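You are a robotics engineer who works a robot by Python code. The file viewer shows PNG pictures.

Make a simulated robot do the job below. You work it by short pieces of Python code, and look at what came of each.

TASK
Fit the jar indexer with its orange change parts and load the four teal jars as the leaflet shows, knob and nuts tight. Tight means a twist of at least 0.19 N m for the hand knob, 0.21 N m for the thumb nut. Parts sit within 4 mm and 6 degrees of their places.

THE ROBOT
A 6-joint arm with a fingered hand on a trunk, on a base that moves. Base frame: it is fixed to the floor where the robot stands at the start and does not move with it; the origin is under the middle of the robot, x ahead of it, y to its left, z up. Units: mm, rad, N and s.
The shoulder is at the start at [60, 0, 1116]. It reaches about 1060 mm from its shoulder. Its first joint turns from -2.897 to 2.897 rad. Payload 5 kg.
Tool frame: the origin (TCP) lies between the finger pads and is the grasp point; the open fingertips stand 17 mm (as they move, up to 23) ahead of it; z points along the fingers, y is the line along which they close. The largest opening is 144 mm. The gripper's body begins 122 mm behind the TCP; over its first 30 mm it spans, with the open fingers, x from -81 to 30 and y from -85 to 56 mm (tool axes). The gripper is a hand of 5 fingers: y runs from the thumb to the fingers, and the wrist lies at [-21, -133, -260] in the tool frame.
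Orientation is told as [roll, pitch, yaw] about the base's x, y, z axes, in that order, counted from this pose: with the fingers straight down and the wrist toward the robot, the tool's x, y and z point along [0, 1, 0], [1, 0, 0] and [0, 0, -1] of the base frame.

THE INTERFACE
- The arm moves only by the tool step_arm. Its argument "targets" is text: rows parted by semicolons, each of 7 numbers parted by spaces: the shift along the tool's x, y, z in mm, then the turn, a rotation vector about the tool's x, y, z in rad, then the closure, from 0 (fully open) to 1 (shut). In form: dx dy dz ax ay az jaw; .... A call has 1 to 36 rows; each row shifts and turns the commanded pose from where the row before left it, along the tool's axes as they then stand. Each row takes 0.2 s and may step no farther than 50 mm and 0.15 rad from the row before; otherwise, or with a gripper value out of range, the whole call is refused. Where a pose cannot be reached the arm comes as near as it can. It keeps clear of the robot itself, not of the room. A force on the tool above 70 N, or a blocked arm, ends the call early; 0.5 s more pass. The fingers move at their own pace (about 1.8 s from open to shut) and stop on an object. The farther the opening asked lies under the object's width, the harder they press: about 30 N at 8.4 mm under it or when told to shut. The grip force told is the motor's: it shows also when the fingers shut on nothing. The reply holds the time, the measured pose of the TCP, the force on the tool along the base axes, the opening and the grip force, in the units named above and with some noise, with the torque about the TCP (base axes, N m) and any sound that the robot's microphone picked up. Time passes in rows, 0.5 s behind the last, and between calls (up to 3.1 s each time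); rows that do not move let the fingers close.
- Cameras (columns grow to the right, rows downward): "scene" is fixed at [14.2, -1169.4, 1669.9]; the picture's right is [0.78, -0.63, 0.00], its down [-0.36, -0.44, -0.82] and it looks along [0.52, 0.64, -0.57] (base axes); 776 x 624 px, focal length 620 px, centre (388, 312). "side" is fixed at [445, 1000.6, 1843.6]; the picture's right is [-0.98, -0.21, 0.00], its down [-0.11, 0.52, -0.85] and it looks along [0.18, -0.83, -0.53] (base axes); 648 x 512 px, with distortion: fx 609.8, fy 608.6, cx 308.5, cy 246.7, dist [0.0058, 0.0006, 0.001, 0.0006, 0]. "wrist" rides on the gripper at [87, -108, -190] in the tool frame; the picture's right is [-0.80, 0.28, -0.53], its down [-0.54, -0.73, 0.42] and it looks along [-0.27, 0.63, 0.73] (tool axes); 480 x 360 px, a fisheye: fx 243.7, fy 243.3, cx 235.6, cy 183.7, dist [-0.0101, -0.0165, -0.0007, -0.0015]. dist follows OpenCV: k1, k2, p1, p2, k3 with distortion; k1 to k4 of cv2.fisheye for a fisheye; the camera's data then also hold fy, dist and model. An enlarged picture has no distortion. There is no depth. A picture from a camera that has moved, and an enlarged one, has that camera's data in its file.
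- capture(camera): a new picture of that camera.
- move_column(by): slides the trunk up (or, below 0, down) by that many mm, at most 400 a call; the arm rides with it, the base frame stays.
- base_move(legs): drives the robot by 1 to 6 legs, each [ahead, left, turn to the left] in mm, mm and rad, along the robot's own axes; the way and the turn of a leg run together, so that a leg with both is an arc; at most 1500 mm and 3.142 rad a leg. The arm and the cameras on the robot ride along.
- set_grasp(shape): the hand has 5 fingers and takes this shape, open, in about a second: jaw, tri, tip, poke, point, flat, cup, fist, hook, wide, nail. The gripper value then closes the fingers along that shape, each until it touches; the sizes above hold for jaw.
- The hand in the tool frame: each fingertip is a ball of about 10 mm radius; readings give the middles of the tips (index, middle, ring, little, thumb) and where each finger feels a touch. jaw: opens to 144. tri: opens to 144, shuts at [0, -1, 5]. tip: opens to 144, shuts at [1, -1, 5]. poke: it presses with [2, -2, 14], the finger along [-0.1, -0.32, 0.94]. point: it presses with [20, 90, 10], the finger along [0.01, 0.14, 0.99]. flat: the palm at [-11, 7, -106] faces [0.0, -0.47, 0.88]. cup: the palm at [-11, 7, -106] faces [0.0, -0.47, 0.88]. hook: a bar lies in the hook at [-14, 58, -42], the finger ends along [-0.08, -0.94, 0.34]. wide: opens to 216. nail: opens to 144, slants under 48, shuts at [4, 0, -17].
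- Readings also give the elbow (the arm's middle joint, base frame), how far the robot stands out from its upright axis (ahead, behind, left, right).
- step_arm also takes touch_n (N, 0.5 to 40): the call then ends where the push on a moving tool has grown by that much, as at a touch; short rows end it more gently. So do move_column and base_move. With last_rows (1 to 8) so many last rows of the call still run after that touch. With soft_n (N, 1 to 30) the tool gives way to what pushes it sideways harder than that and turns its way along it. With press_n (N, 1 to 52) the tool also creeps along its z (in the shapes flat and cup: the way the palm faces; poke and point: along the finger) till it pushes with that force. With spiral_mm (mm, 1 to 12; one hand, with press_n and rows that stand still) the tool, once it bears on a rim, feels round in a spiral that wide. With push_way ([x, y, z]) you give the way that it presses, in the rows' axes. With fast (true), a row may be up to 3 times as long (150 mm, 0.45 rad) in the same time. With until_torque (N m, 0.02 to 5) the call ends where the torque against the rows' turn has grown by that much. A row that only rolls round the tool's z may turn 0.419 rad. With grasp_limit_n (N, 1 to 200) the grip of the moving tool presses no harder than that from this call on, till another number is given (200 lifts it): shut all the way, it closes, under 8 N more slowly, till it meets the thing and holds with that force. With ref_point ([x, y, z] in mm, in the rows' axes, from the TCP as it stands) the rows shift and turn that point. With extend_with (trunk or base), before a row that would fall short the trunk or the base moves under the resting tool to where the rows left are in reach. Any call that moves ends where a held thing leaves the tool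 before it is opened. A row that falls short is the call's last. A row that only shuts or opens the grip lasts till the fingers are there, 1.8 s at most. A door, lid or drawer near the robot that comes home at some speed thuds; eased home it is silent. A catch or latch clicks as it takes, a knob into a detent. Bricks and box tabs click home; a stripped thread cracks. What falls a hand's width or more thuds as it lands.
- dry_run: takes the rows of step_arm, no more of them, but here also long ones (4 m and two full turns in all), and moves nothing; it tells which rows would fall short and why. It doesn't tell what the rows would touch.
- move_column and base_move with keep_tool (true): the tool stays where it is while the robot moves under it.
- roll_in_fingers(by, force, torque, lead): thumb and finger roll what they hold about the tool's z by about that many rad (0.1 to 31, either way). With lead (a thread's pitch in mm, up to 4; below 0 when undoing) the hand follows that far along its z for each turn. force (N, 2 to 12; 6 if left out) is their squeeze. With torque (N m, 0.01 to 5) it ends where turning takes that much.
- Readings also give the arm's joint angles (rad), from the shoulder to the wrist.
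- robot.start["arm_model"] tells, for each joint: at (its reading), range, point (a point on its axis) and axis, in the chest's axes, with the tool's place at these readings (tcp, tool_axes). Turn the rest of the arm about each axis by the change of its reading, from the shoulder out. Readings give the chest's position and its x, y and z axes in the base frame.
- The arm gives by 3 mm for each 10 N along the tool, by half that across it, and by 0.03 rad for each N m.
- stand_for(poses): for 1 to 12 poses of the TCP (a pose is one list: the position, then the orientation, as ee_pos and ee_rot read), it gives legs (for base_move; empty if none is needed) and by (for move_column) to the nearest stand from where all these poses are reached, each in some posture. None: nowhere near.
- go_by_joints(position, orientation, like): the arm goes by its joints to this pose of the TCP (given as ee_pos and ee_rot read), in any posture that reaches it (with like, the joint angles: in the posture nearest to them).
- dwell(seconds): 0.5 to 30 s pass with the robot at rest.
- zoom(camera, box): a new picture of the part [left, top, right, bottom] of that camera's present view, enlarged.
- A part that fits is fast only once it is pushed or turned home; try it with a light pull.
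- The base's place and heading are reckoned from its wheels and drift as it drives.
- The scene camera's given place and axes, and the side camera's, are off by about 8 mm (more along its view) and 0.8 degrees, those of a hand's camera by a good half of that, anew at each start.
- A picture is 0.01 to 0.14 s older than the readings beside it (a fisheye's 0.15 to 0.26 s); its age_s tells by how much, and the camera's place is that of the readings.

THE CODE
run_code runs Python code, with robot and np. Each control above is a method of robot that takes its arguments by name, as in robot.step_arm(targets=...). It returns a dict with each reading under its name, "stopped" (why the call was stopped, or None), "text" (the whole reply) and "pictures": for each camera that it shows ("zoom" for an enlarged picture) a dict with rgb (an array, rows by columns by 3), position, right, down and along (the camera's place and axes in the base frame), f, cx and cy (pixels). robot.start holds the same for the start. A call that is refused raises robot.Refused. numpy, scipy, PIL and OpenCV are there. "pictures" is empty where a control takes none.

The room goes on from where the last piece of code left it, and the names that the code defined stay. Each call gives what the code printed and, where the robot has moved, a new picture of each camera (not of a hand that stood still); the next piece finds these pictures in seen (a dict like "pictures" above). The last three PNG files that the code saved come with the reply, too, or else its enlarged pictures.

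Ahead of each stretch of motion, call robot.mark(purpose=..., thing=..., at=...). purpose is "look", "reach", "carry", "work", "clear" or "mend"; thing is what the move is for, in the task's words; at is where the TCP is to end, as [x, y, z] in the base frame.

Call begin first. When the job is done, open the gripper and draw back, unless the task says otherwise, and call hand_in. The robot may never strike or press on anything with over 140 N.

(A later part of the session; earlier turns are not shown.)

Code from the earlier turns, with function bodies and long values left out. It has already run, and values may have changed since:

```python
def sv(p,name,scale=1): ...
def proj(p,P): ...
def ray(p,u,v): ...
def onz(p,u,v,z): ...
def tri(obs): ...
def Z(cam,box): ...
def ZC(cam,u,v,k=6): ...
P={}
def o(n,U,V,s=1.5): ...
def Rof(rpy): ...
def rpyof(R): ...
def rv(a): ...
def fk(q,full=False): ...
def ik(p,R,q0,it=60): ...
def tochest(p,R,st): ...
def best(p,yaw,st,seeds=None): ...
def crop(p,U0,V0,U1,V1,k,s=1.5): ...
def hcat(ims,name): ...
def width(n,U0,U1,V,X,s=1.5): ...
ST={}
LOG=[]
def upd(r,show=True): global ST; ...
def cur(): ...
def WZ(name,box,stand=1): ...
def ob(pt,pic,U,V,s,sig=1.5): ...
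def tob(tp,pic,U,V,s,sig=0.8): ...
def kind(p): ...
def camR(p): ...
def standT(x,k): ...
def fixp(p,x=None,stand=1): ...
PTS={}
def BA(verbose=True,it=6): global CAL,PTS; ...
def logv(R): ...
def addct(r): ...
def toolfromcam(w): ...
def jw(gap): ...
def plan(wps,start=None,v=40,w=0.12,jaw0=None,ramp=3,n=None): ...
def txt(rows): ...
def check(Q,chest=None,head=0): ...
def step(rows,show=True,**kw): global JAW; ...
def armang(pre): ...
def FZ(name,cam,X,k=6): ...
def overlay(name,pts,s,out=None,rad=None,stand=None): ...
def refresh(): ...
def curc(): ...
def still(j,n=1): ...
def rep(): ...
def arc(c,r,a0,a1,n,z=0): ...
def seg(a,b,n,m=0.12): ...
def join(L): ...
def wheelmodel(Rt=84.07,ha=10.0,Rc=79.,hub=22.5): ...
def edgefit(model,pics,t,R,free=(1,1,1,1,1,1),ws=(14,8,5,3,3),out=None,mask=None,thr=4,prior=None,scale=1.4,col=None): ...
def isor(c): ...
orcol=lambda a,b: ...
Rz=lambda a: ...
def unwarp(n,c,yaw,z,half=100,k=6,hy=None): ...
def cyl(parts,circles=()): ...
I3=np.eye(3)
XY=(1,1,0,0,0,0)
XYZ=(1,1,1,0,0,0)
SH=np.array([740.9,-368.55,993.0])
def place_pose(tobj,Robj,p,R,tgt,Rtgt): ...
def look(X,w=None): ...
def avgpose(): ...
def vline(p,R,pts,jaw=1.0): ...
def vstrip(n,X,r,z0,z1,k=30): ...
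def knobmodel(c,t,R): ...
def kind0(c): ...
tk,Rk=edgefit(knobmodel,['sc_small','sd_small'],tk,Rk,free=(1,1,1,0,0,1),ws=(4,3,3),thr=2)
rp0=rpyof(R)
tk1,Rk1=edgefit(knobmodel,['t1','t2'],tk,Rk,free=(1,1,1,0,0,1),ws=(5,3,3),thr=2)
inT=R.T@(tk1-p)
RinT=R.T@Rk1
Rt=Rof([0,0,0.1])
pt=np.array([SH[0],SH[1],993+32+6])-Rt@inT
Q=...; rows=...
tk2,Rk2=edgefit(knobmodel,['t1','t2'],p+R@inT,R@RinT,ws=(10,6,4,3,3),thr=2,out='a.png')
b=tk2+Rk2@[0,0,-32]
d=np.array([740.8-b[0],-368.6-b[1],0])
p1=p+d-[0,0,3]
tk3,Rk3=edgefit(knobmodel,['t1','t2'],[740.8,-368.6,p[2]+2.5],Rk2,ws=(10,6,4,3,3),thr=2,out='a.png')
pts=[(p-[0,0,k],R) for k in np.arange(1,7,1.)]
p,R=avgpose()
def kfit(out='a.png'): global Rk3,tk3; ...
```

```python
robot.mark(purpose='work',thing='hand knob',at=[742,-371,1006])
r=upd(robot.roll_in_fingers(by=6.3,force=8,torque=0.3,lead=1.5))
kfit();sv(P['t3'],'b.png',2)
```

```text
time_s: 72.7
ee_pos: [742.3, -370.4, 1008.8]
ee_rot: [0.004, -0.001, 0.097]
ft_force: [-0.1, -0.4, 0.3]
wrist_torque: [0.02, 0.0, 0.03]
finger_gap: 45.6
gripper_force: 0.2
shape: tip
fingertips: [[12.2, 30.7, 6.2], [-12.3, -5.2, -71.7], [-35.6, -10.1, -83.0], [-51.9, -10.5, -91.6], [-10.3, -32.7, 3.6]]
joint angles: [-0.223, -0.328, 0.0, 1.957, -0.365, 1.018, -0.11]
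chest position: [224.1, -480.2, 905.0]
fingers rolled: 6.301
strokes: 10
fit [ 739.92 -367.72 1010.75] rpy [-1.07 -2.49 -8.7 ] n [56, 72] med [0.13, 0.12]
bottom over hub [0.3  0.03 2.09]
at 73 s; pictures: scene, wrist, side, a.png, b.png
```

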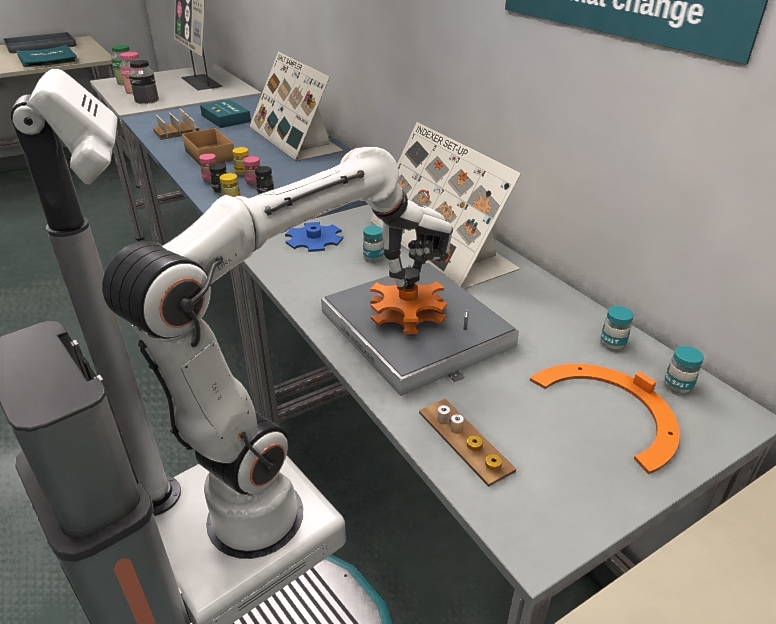

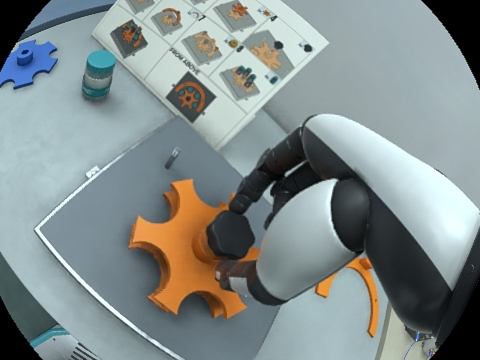

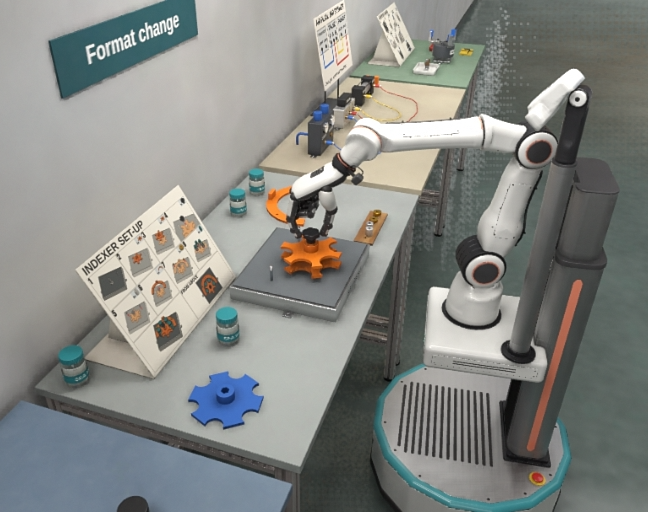

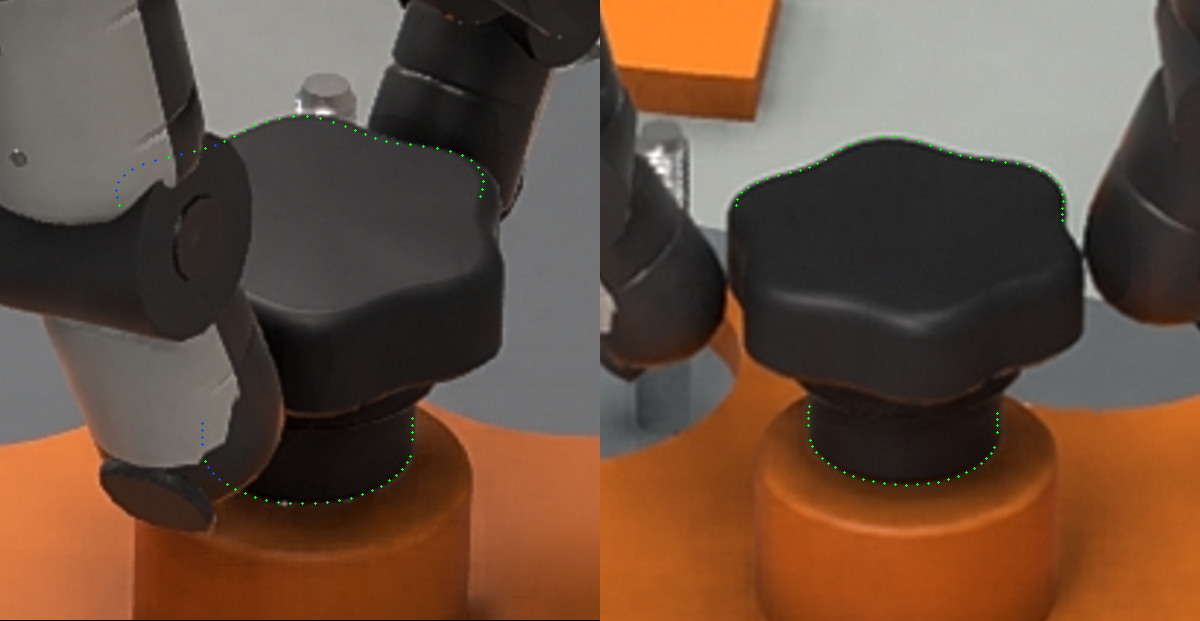

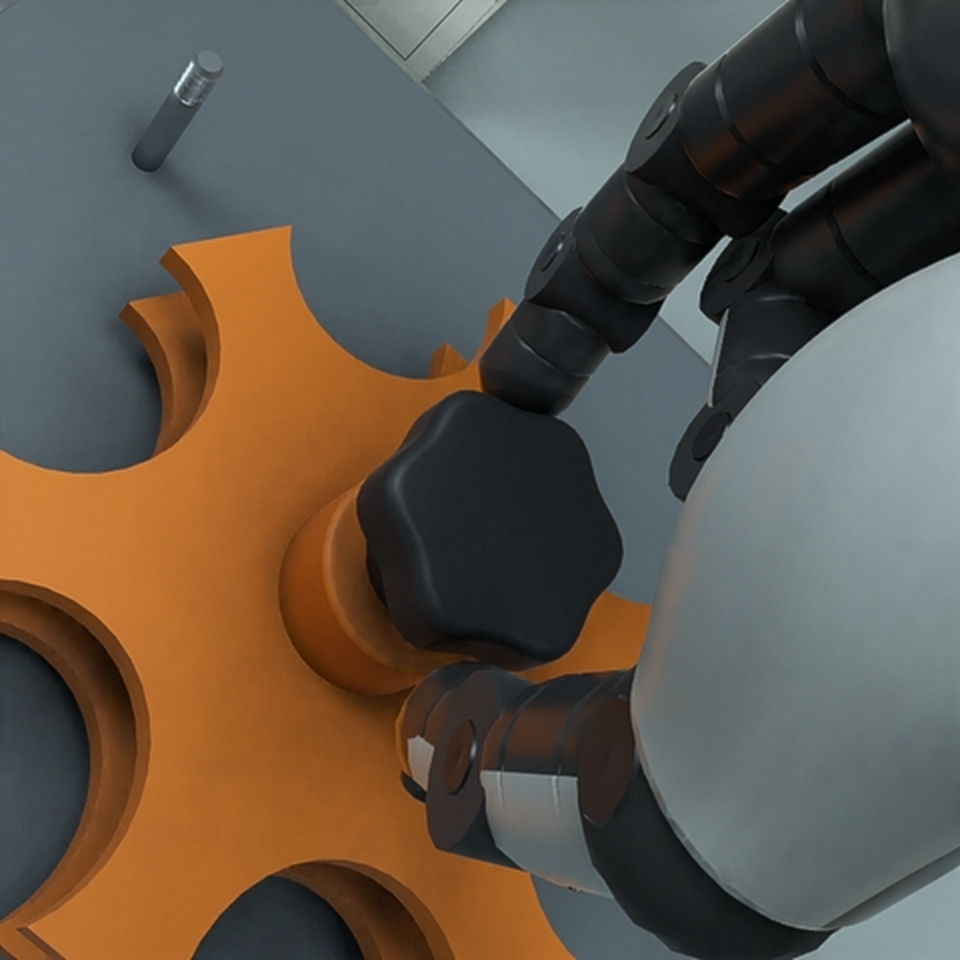

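```python
r=upd(robot.roll_in_fingers(by=14,force=10,torque=0.3,lead=2.0))
kfit();sv(P['t3'],'b.png',2)
```

```text
time_s: 137.2
ee_pos: [733.4, -367.7, 1006.5]
ee_rot: [0.005, -0.009, -0.828]
ft_force: [1.0, -0.7, 0.4]
mean force: [-0.04, -0.44, -0.33]
wrist_torque: [-0.04, 0.0, 0.01]
finger_gap: 54.6
gripper_force: 0.1
shape: tip
fingertips: [[0.0, 36.9, 6.7], [-12.4, -5.3, -68.1], [-34.9, -10.1, -79.2], [-51.4, -10.8, -88.2], [-1.1, -37.0, 3.7]]
touch: [[2.2, 29.7, 7.2], -, -, -, -]
joint angles: [-0.525, -0.162, 0.0, 1.819, -1.14, 1.632, 0.963]
chest position: [224.3, -480.0, 905.0]
fingers rolled: 9.39
strokes: 16
stopped: the twist at the wrist rose to the torque asked for
fit [ 741.06 -367.85 1008.4 ] rpy [-0.44  1.07 37.09] n [55, 69] med [0.17, 0.11]
bottom over hub [-0.17  0.15 -0.3 ]
at 137 s; pictures: scene, wrist, side, a.png, b.png
```

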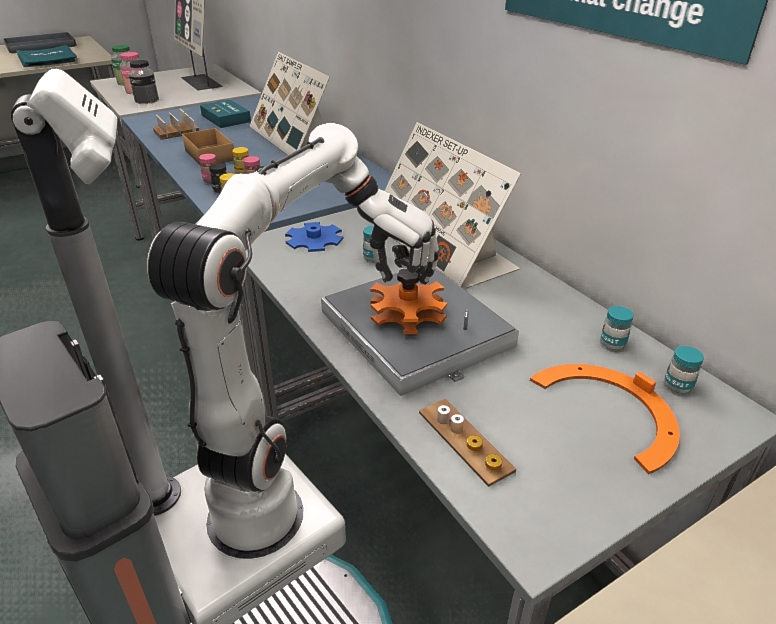

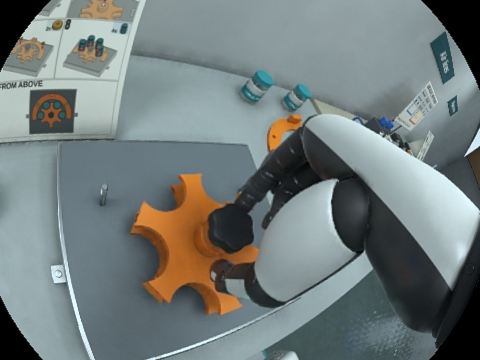

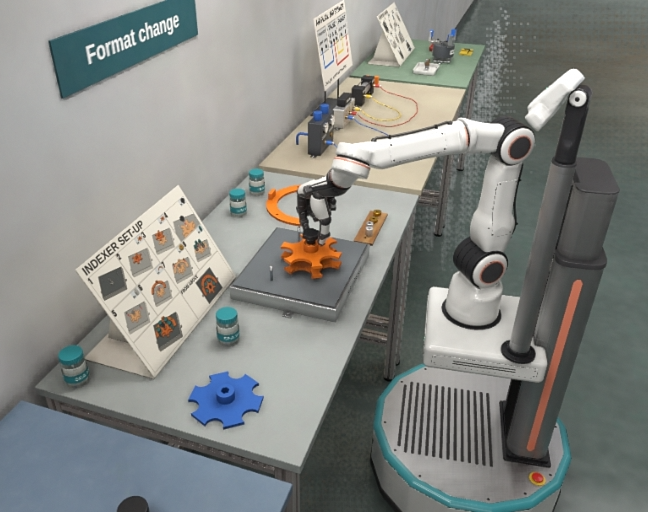

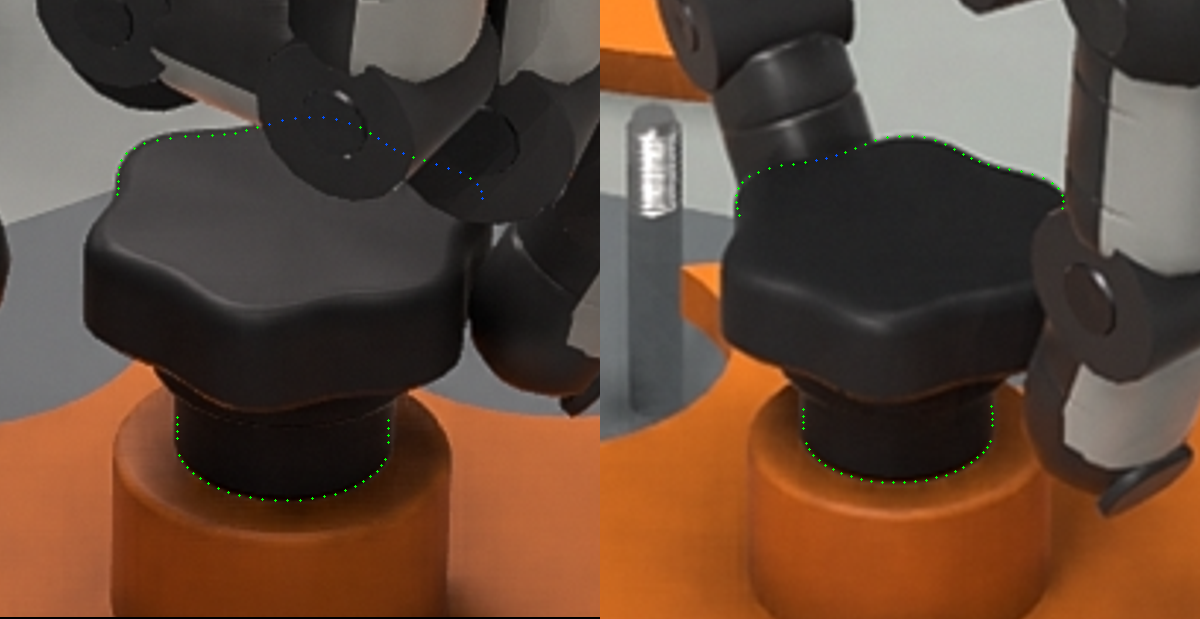

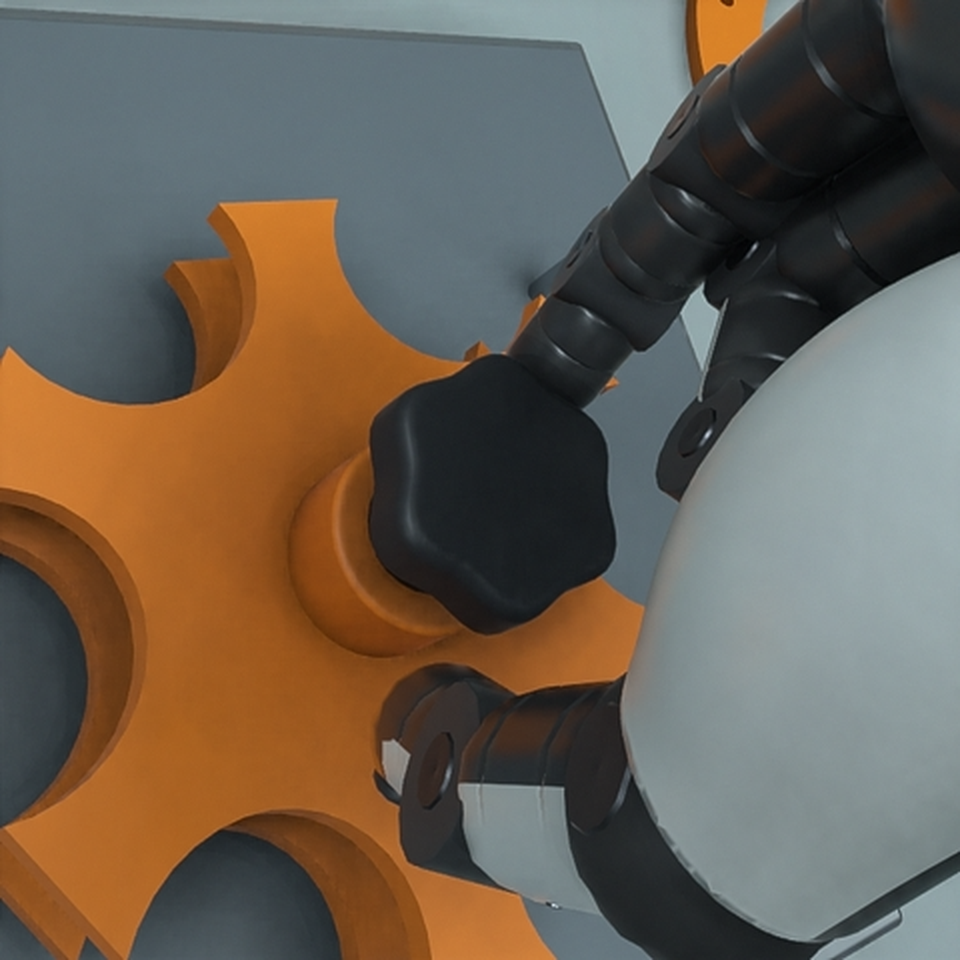

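```python
pc,Rc_=toolfromcam(P['t3'])
tq,Rq=edgefit(knobmodel,['t3'],tk3,Rk3,free=(1,1,0,0,0,1),ws=(10,6,4,3),thr=2,out='a.png')
print('knob in tool (wrist cam)',Rc_.T@(tq-pc))
p,R=avgpose();print('by readings',R.T@(np.array([740.8,-368.6,1008.5])-p))
print(robot.dry_run(targets='0 0 0 0 0 0.3 1')['text'])
print({k:v for k,v in LOG[-1].items() if k!='text'})
```

```text
fit [ 741.09 -369.52 1008.4 ] rpy [-0.44  1.07 36.06] n [37] med [0.13]
knob in tool (wrist cam) [ 2.73  7.31 -1.06]
by readings [ 4.    6.06 -1.55]
every row is in reach
fingertips at the last pose, as now bent (base frame): [[749.0, -401.0, 1000.0], [719.0, -368.0, 1074.0], [696.0, -373.0, 1084.0], [681.0, -379.0, 1094.0], [716.0, -334.0, 1002.0]]
{'stopped': 'the twist at the wrist rose to the torque asked for', 'time_s': 137.2, 'ee_pos': [733.4, -367.7, 1006.5], 'ee_rot': [0.005, -0.009, -0.828], 'ft_force': [1.0, -0.7, 0.4], 'mean force': [-0.04, -0.44, -0.33], 'wrist_torque': [-0.04, 0.0, 0.01], 'finger_gap': 54.6, 'gripper_force': 0.1, 'shape': 'tip', 'fingertips': [[0.0, 36.9, 6.7], [-12.4, -5.3, -68.1], [-34.9, -10.1, -79.2], [-51.4, -10.8, -88.2], [-1.1, -37.0, 3.7]], 'touch': [[2.2, 29.7, 7.2], None, None, None, None], 'joint angles': [-0.525, -0.162, 0.0, 1.819, -1.14, 1.632, 0.963], 'elbow': [269.0, -488.6, 1259.5], 'trunk travel left (down, up)': [-316.0, 274.0], 'robot x, y, heading': [226.8, -480.3, -0.005], 'stands out': [569.0, 319.0, 319.0, 319.0], 'chest position': [224.3, -480.0, 905.0], 'chest axes': [[1.0, -0.0011, -0.0005], [0.0011, 1.0, -0.0007], [0.0005, 0.0007, 1.0]], 'fingers rolled': 9.39, 'strokes': 16}
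at 137 s; pictures: scene, wrist, side, a.png
```

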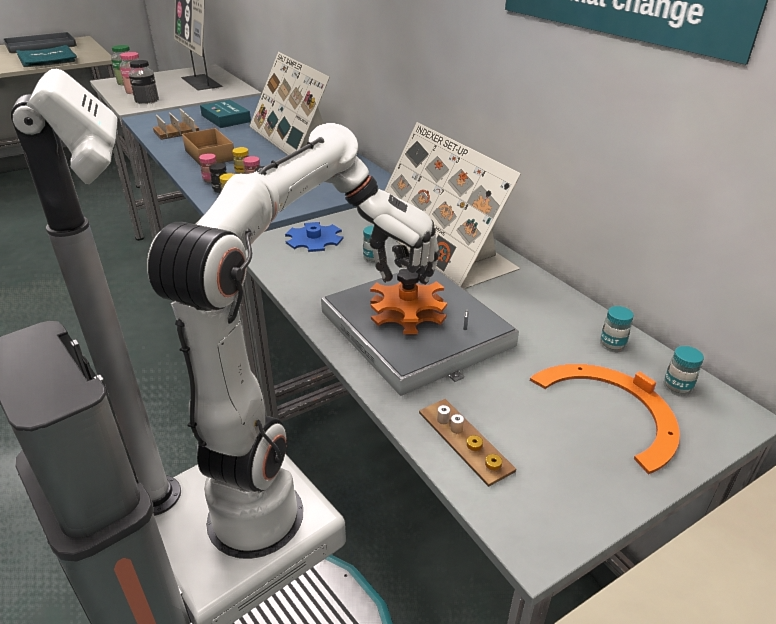

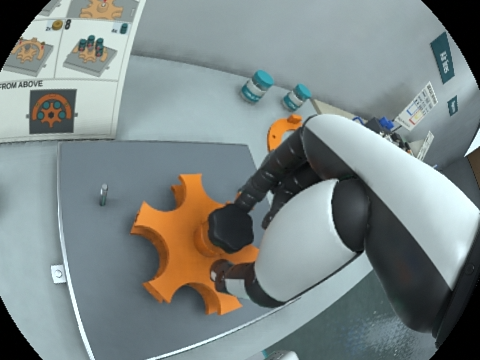

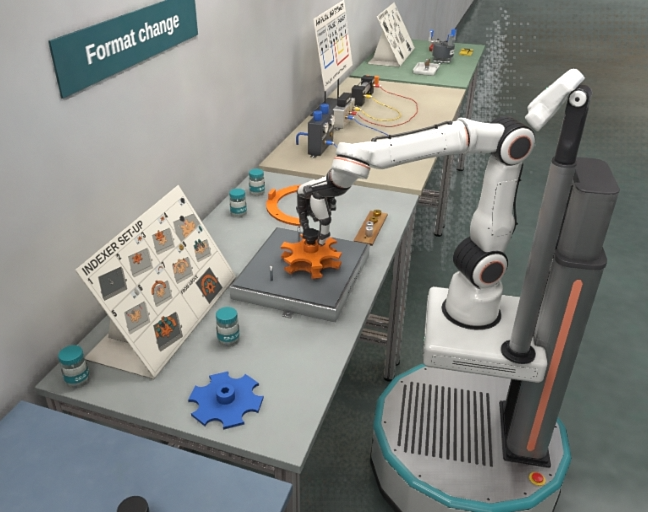

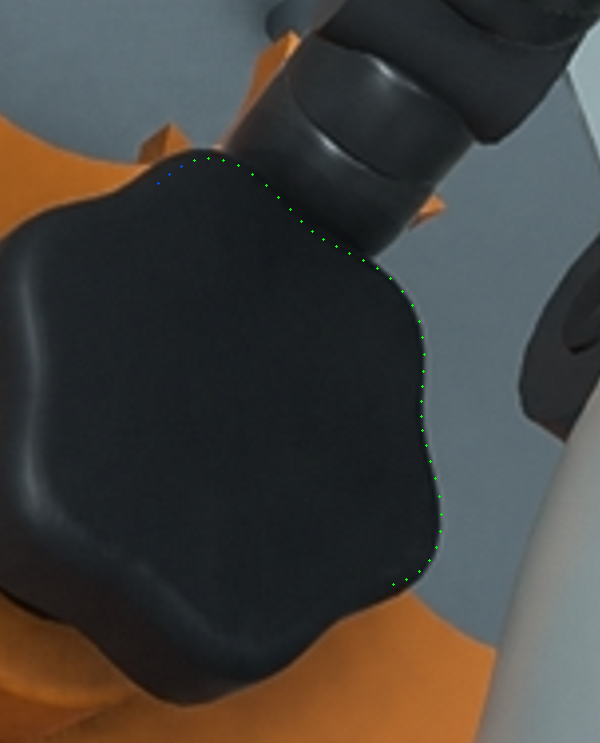

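```python
j=jw(55)
rows=np.array([[1.4,3.6,0,0,0,0,j],[1.4,3.6,0,0,0,0,j],[0,0,0,0,0,0,j],[0,0,0,0,0,0,1],[0,0,0,0,0,0,1],[0,0,0,0,0,0,1]])
r=step(rows,grasp_limit_n=28)
rows=np.tile([0,0,0,0,0,0.02,1.],(20,1))
r=step(rows,until_torque=0.28)
kfit()
```

```text
time_s: 139.7
ee_pos: [739.4, -370.7, 1005.8]
ee_rot: [0.005, -0.007, -0.828]
ft_force: [0.4, 1.5, -0.3]
mean force: [0.46, 0.15, 0.15]
wrist_torque: [-0.02, -0.02, 0.04]
finger_gap: 37.4
gripper_force: 28.0
shape: tip
fingertips: [[-0.1, 29.1, 5.5], [-12.1, -5.3, -81.0], [-36.1, -8.1, -90.0], [-51.9, -8.9, -97.6], [0.0, -30.8, 3.5]]
touch: [[0.1, 21.8, 6.0], -, -, -, [0.1, -22.6, 4.5]]
joint angles: [-0.51, -0.15, 0.0, 1.81, -1.131, 1.618, 0.956]
joints allow a turn about the tool's z of: [1.222, -2.967]
chest position: [224.4, -479.9, 905.0]
time_s: 143.4
ee_pos: [738.6, -370.6, 1006.7]
ee_rot: [0.007, -0.009, -0.999]
ft_force: [-0.7, -1.3, 1.8]
wrist_torque: [0.03, 0.03, 0.4]
finger_gap: 37.3
gripper_force: 28.0
shape: tip
fingertips: [[1.9, 28.2, 6.0], [-13.1, -3.0, -82.4], [-35.5, -5.9, -92.7], [-51.9, -7.4, -100.1], [-3.4, -30.7, 4.6]]
touch: [[3.1, 21.5, 6.3], -, -, -, [-0.9, -23.3, 5.2]]
joint angles: [-0.527, -0.093, 0.0, 1.752, -1.204, 1.766, 1.047]
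joints allow a turn about the tool's z of: [1.047, -3.142]
chest position: [224.2, -480.0, 905.0]
stopped in row 11: the torque grew by the amount asked; the commanded pose is now the measured one
fit [ 740.83 -367.86 1008.38] rpy [-0.94  0.67 36.1 ] n [55, 58] med [0.1, 0.14]
bottom over hub [-0.06  0.04 -0.32]
at 143 s; pictures: scene, wrist, side, a.png
```

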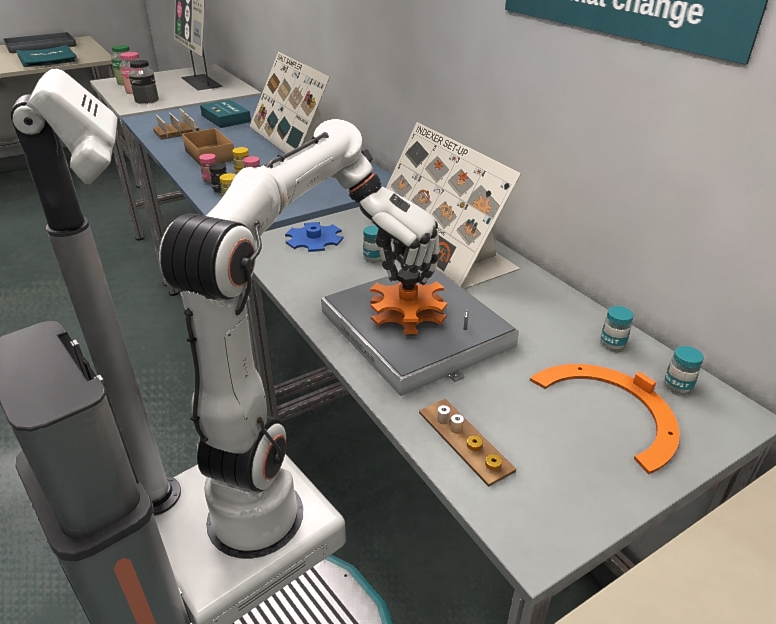

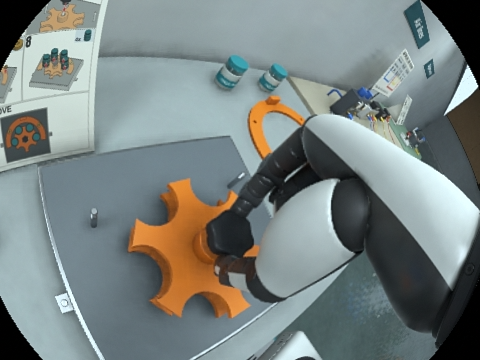

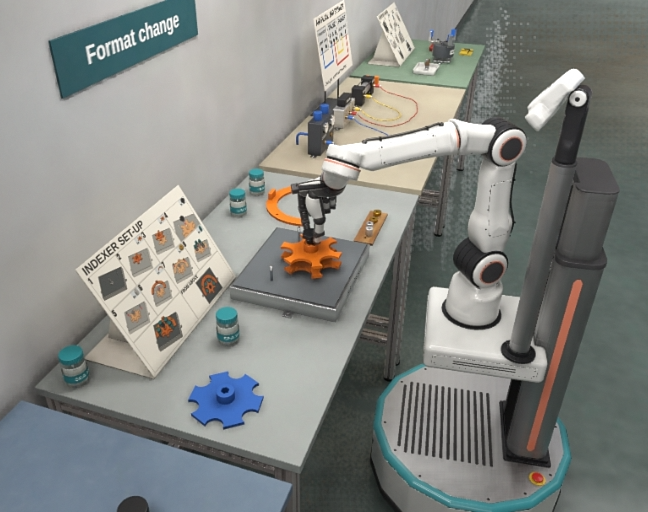

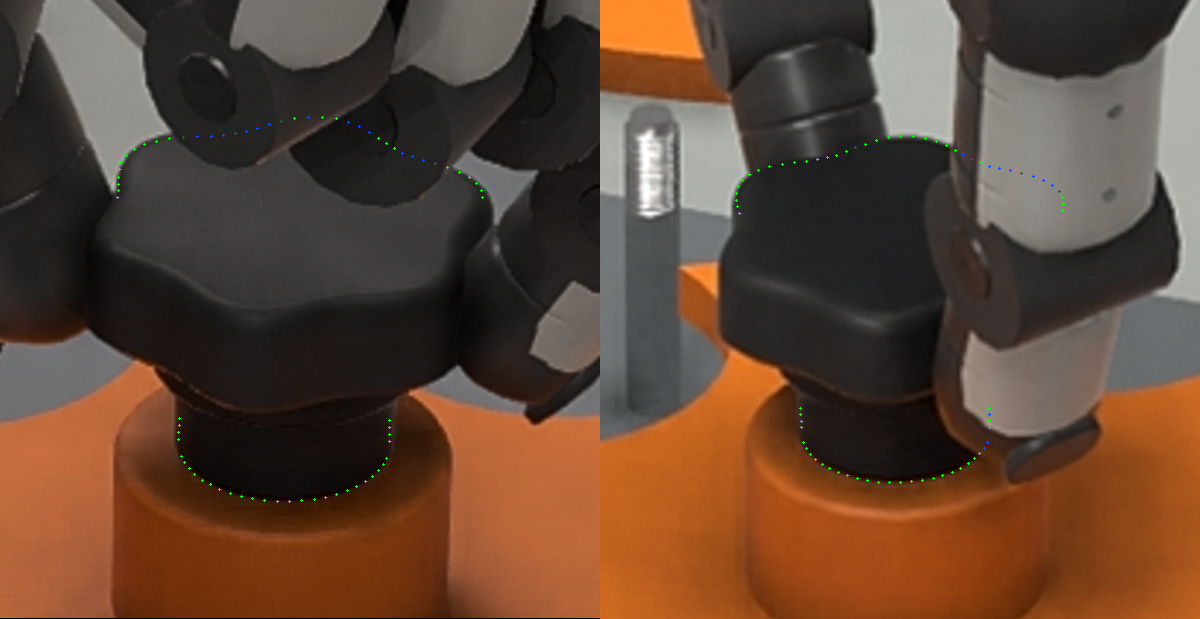

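```python
SPM=cyl([(10.9,-24,-3,8)],[(10.8,0,'all'),(4.8,0,'all')])
SP1,_=edgefit(SPM,['sc_small','sd_small'],PTS['sp1'],I3,free=XYZ,ws=(5,3,3),out='c.png')
SP2,_=edgefit(SPM,['sc_small','sd_small'],PTS['sp2'],I3,free=XYZ,ws=(5,3,3))
p,R=avgpose();rp=rpyof(R)
robot.mark(purpose='clear',thing='hand knob',at=[739,-371,1036])
rows,Q=plan([(p+[0,0,30],[0,0,rp[2]],jw(60))],start=(p,R),jaw0=jw(60),v=20,ramp=2)
r=step(np.r_[still(jw(60)),rows],show=False);print(r['stopped'],r['ee_pos'],r['finger_gap'])
ys=-0.15
robot.mark(purpose='reach',thing='first spacer',at=[float(SP1[0]),float(SP1[1]),891])
rows,Q=plan([([700,-450,1035],[0,0,-0.7],jw(52)),([620,-595,965],[0,0,-0.22],jw(40)),([SP1[0],SP1[1],920],[0,0,ys],jw(36))],start=avgpose(),v=36)
check(Q)
r=step(np.r_[rows,still(jw(36),2)])
def intool(model,t0,R0=I3,free=XY,out='a.png',ws=(14,8,5,3),**kw):
    pc,Rc_=toolfromcam(P['t3'])
    tq,Rq=edgefit(model,['t3'],t0,R0,free=free,ws=ws,out=out,**kw)
    return tq,pc,Rc_
def looktips(X):
    look(X);p,R=avgpose();tp=np.array(ST['fingertips']);TW=p+tp@R.T
    hcat([overlay('t1',TW[[0,4]],1,None,10),overlay('t2',TW[[0,4]],1,None,10)],'b.png');print(p,np.degrees(rpyof(R)))
looktips(SP1+[0,0,15])
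tq,pc,Rc_=intool(cyl([],[(10.8,0,'all'),(4.8,0,'all')]),SP1);print('offset to tool',tq-pc)
```

```text
fit [ 609.28 -617.03  893.11] rpy [0. 0. 0.] n [111, 112] med [0.15, 0.27]
fit [ 611.87 -648.52  893.08] rpy [0. 0. 0.] n [110, 112] med [0.17, 0.38]
None [739.1, -370.6, 1035.3] 59.8
n 12 max err 0.0 min sv 71.0 max dq 0.29 q [ 0.64 -0.63  0.    2.38  0.13  0.98 -0.92]
time_s: 147.4
ee_pos: [679.7, -488.2, 1028.4]
ee_rot: [0.0, 0.002, -0.568]
ft_force: [-0.4, 0.3, 0.5]
wrist_torque: [0.0, -0.01, 0.01]
finger_gap: 47.5
gripper_force: 0.0
shape: tip
fingertips: [[0.9, 32.7, 6.5], [-12.0, -5.6, -67.3], [-35.6, -10.5, -79.3], [-51.8, -11.5, -88.2], [0.2, -34.2, 4.1]]
joint angles: [-0.169, -0.492, 0.0, 2.032, -0.838, 1.344, 0.454]
out of reach, approached as far as the arm can: row 6 (row 6: the arm would meet the robot's body; short by 28.0 mm and 0.07 rad)
joints allow a turn about the tool's z of: [1.571, 0.0]
chest position: [224.0, -480.3, 905.0]
[ 680.04 -487.83 1028.34] [ -0.04   0.1  -32.55]
fit [ 606.82 -614.11  893.11] rpy [0. 0. 0.] n [18] med [0.4]
offset to tool [ -73.56 -126.65 -135.17]
at 147 s; pictures: scene, wrist, side, c.png, b.png, a.png
```

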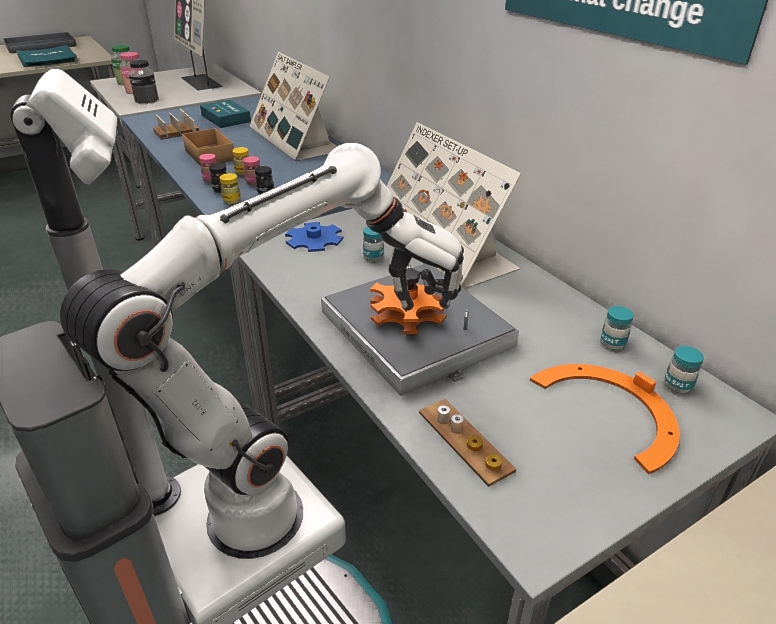

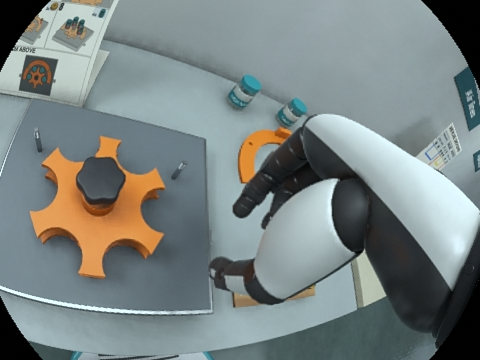

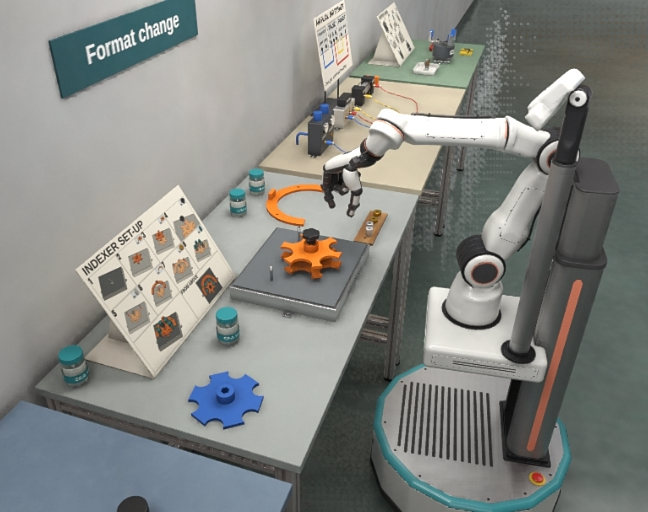

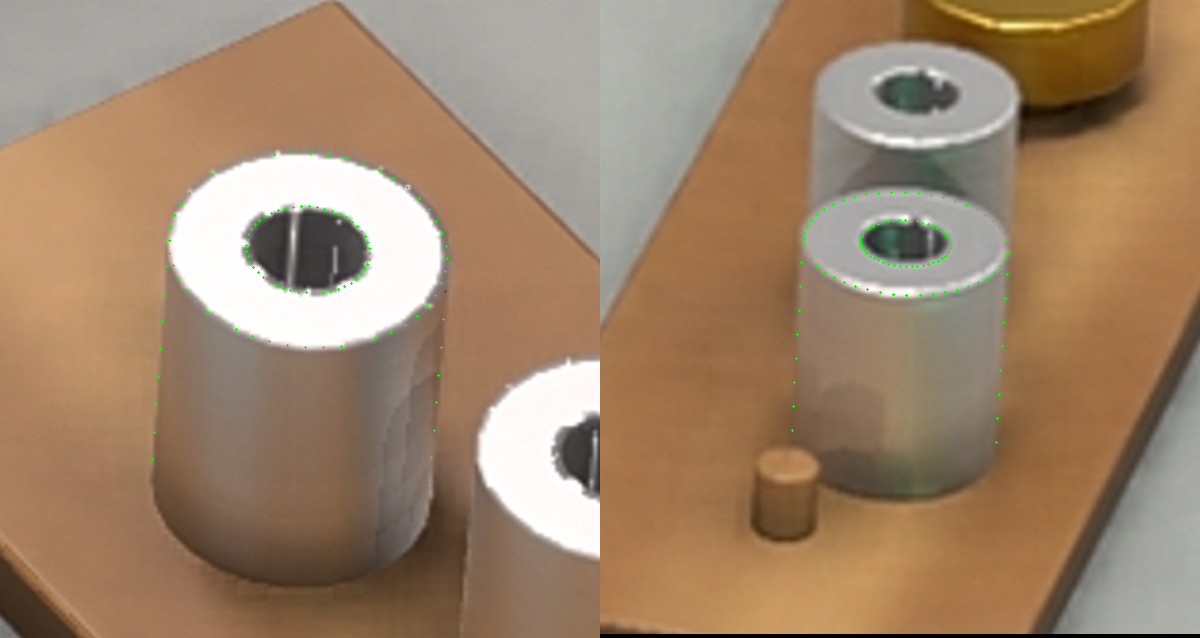

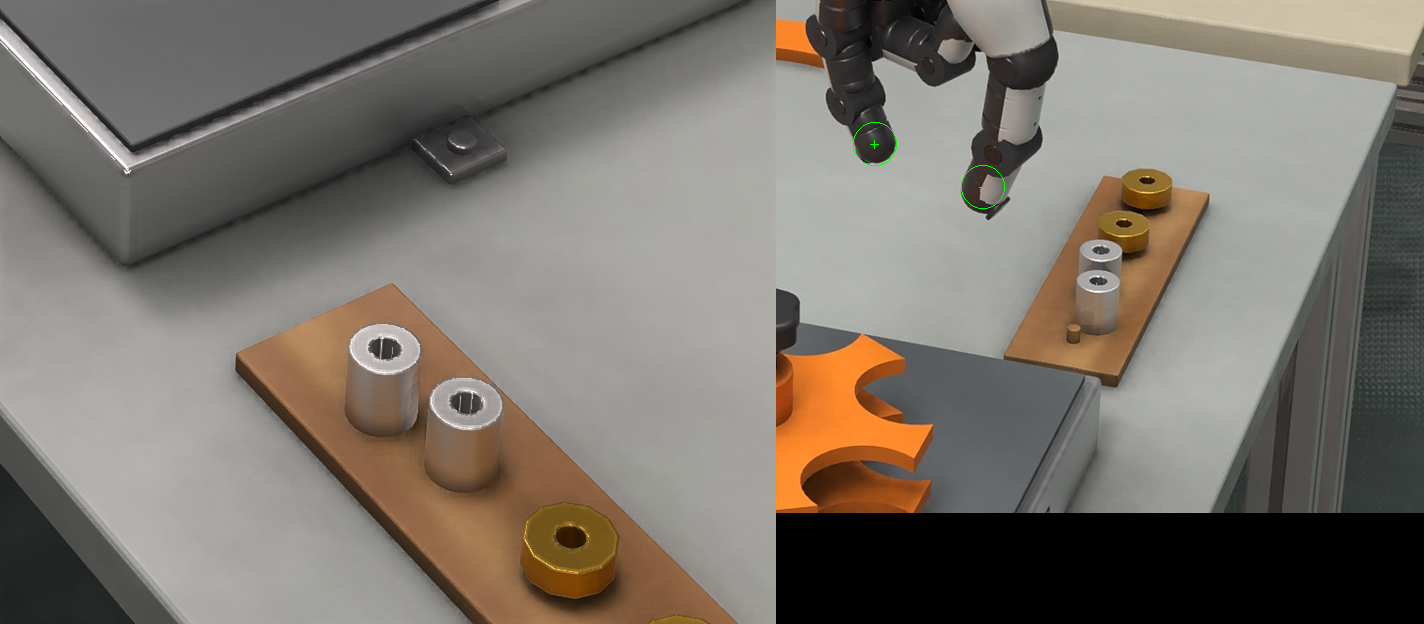

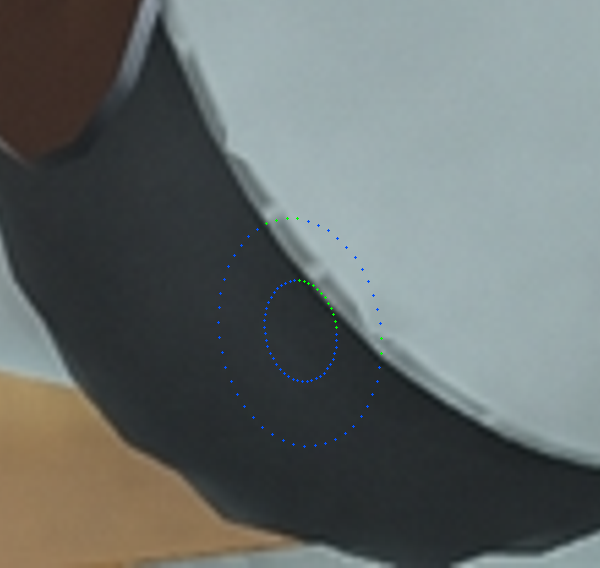

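```python
JAW=jw(47.5)
def dry(rows):
    t=robot.dry_run(targets=txt(rows))['text'];return ' | '.join(l for l in t.split('\n') if not l.startswith('fingertips'))
p,R=avgpose()
N1,N2=PTS['n1'],PTS['n2']
for nm,X in [('sp1',SP1),('sp2',SP2),('n1',N1),('n2',N2)]:
    for y in [-0.15,0.3,0.55,0.8]:
        rows,Q=plan([([710,-580,1000],[0,0,(y-0.57)/2],JAW),([X[0]+10,X[1],935],[0,0,y],JAW),([X[0],X[1],888],[0,0,y],JAW)],start=(p,R),v=45,w=0.14)
        print(nm,y,end=' ');check(Q);print('    ',dry(rows)[:420])
```

```text
sp1 -0.15 n 9 max err 0.0 min sv 68.0 max dq 0.3 q [ 0.63 -0.61  0.    2.45  0.18  0.89 -0.94]
     would fall short: row 6, 7, 8, 9 (row 6: the arm would meet the robot's body; short by 39.0 mm and 0.052 rad; no clear posture reaches the last pose from here; it does with the base 0.0 mm ahead and 100.0 to the left; it does with the tool turned by [0.035, 0.262, 0.0] rad about the base axes; with extend_with the robot looks for a place from which the rows are in reach)
sp1 0.3 n 10 max err 0.0 min sv 86.0 max dq 0.33 q [ 0.77 -0.45  0.    2.34  0.34  1.19 -1.69]
     would fall short: row 7, 8, 9, 10 (row 7: the arm would meet the robot's body; short by 28.0 mm and 0.087 rad; the last pose is in reach with the trunk moved by 50.0 mm; with extend_with the robot looks for a place from which the rows are in reach)
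sp1 0.55 n 12 max err 0.0 min sv 86.0 max dq 0.31 q [ 0.79 -0.34  0.    2.26  0.31  1.37 -2.  ]
     every row is in reach
sp1 0.8 n 14 max err 0.0 min sv 86.0 max dq 0.3 q [ 0.79 -0.24  0.    2.18  0.23  1.54 -2.26]
     every row is in reach
sp2 -0.15 n 9 max err 0.0 min sv 74.0 max dq 0.3 q [ 0.73 -0.54  0.    2.4   0.25  0.9  -1.08]
     would fall short: row 6, 7, 8, 9 (row 6: the arm would meet the robot's body; short by 32.0 mm and 0.052 rad; the last pose is in reach with the trunk moved by -300.0 mm; with extend_with the robot looks for a place from which the rows are in reach)
sp2 0.3 n 10 max err 0.0 min sv 86.0 max dq 0.35 q [ 0.84 -0.37  0.    2.28  0.35  1.22 -1.78]
     every row is in reach
sp2 0.55 n 12 max err 0.0 min sv 86.0 max dq 0.32 q [ 0.85 -0.27  0.    2.2   0.3   1.4  -2.07]
     every row is in reach
sp2 0.8 n 14 max err 0.0 min sv 86.0 max dq 0.3 q [ 0.84 -0.17  0.    2.11  0.21  1.57 -2.32]
     every row is in reach
n1 -0.15 n 10 max err 0.0 min sv 83.0 max dq 0.29 q [ 0.87 -0.43  0.    2.33  0.32  0.95 -1.28]
     would fall short: row 6, 7, 8, 9, 10 (row 6: the arm would meet the robot's body; short by 22.0 mm and 0.035 rad; another posture of the arm reaches the last pose; with extend_with the robot looks for a place from which the rows are in reach)
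n1 0.3 n 11 max err 0.0 min sv 85.0 max dq 0.37 q [ 0.95 -0.26  0.    2.2   0.34  1.29 -1.9 ]
     every row is in reach
n1 0.55 n 12 max err 0.0 min sv 86.0 max dq 0.34 q [ 0.95 -0.17  0.    2.11  0.27  1.47 -2.17]
     every row is in reach
n1 0.8 n 14 max err 0.0 min sv 86.0 max dq 0.31 q [ 0.94 -0.07  0.    2.02  0.16  1.64 -2.42]
     every row is in reach
n2 -0.15 n 11 max err 0.0 min sv 84.0 max dq 0.27 q [ 0.99 -0.32  0.    2.25  0.37  1.   -1.44]
     every row is in reach
n2 0.3 n 11 max err 0.0 min sv 86.0 max dq 0.41 q [ 1.04 -0.15  0.    2.1   0.32  1.35 -2.  ]
     every row is in reach
n2 0.55 n 12 max err 0.0 min sv 86.0 max dq 0.38 q [ 1.04 -0.06  0.    2.    0.23  1.53 -2.26]
     every row is in reach
n2 0.8 n 14 max err 0.0 min sv 86.0 max dq 0.32 q [ 1.01  0.03  0.    1.91  0.11  1.71 -2.5 ]
     every row is in reach
at 147 s; pictures: scene, wrist, side
```

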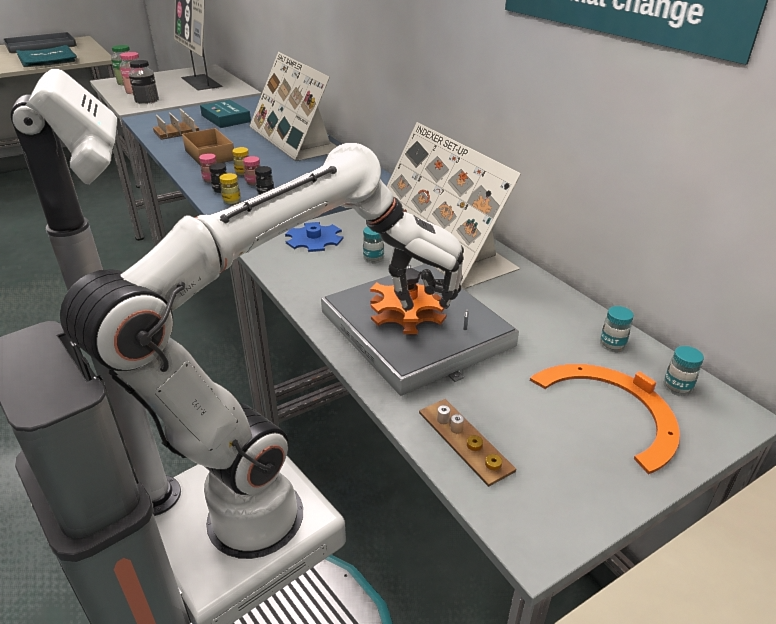

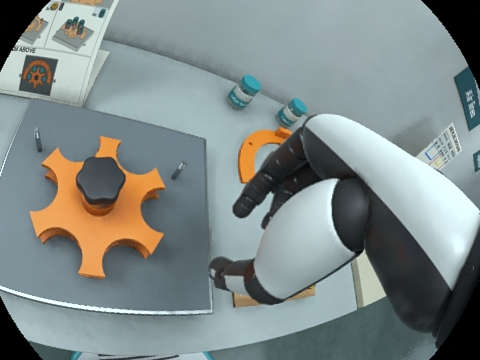

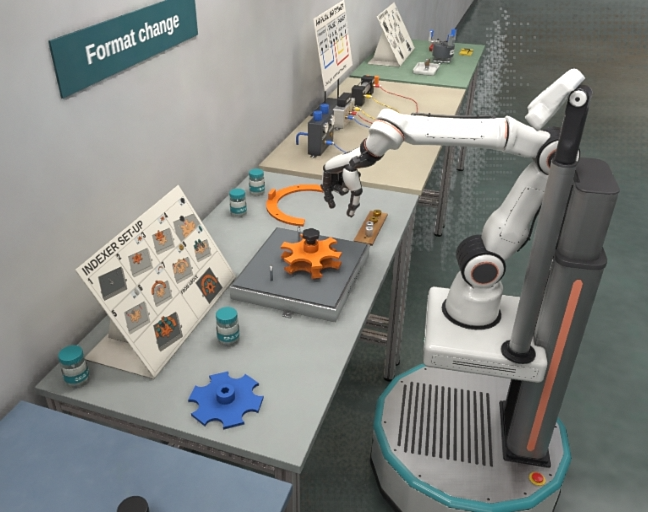

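```python
def go(rows,**kw):
    d=dry(rows)
    if 'every row is in reach' not in d: raise RuntimeError(d)
    return step(rows,**kw)
ys=0.55
rows,Q=plan([([700,-580,1000],[0,0,0.0],jw(42)),([SP1[0]+14,SP1[1]-2,945],[0,0,ys-0.06],jw(36)),([SP1[0],SP1[1],920],[0,0,ys],jw(36))],start=avgpose(),v=36,w=0.12)
check(Q)
r=go(np.r_[rows,still(jw(36),2)])
looktips(SP1+[0,0,15])
tq,pc,Rc_=intool(cyl([],[(10.8,0,'all'),(4.8,0,'all')]),SP1);print('offset to tool',tq-pc)
```

```text
n 12 max err 0.0 min sv 85.0 max dq 0.28 q [ 0.79 -0.36  0.    2.2   0.26  1.45 -1.97]
time_s: 150.2
ee_pos: [607.4, -618.5, 920.5]
ee_rot: [-0.005, 0.0, 0.551]
ft_force: [-0.3, -0.6, 0.5]
mean force: [-0.14, 0.07, 0.06]
wrist_torque: [0.02, 0.0, 0.02]
finger_gap: 36.7
gripper_force: 0.1
shape: tip
fingertips: [[-0.1, 27.7, 6.0], [-12.0, -5.6, -67.3], [-34.7, -9.2, -78.7], [-51.8, -11.5, -88.2], [-0.2, -29.0, 4.4]]
joint angles: [0.792, -0.37, 0.0, 2.208, 0.258, 1.447, -1.974]
joints allow a turn about the tool's z of: [0.0, -1.047]
chest position: [224.0, -480.6, 905.0]
[ 607.48 -617.49  920.26] [-0.2  -0.06 31.54]
fit [ 609.37 -616.13  893.11] rpy [0. 0. 0.] n [96] med [0.1]
offset to tool [  1.8    0.36 -26.9 ]
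at 150 s; pictures: scene, wrist, side, b.png, a.png
```

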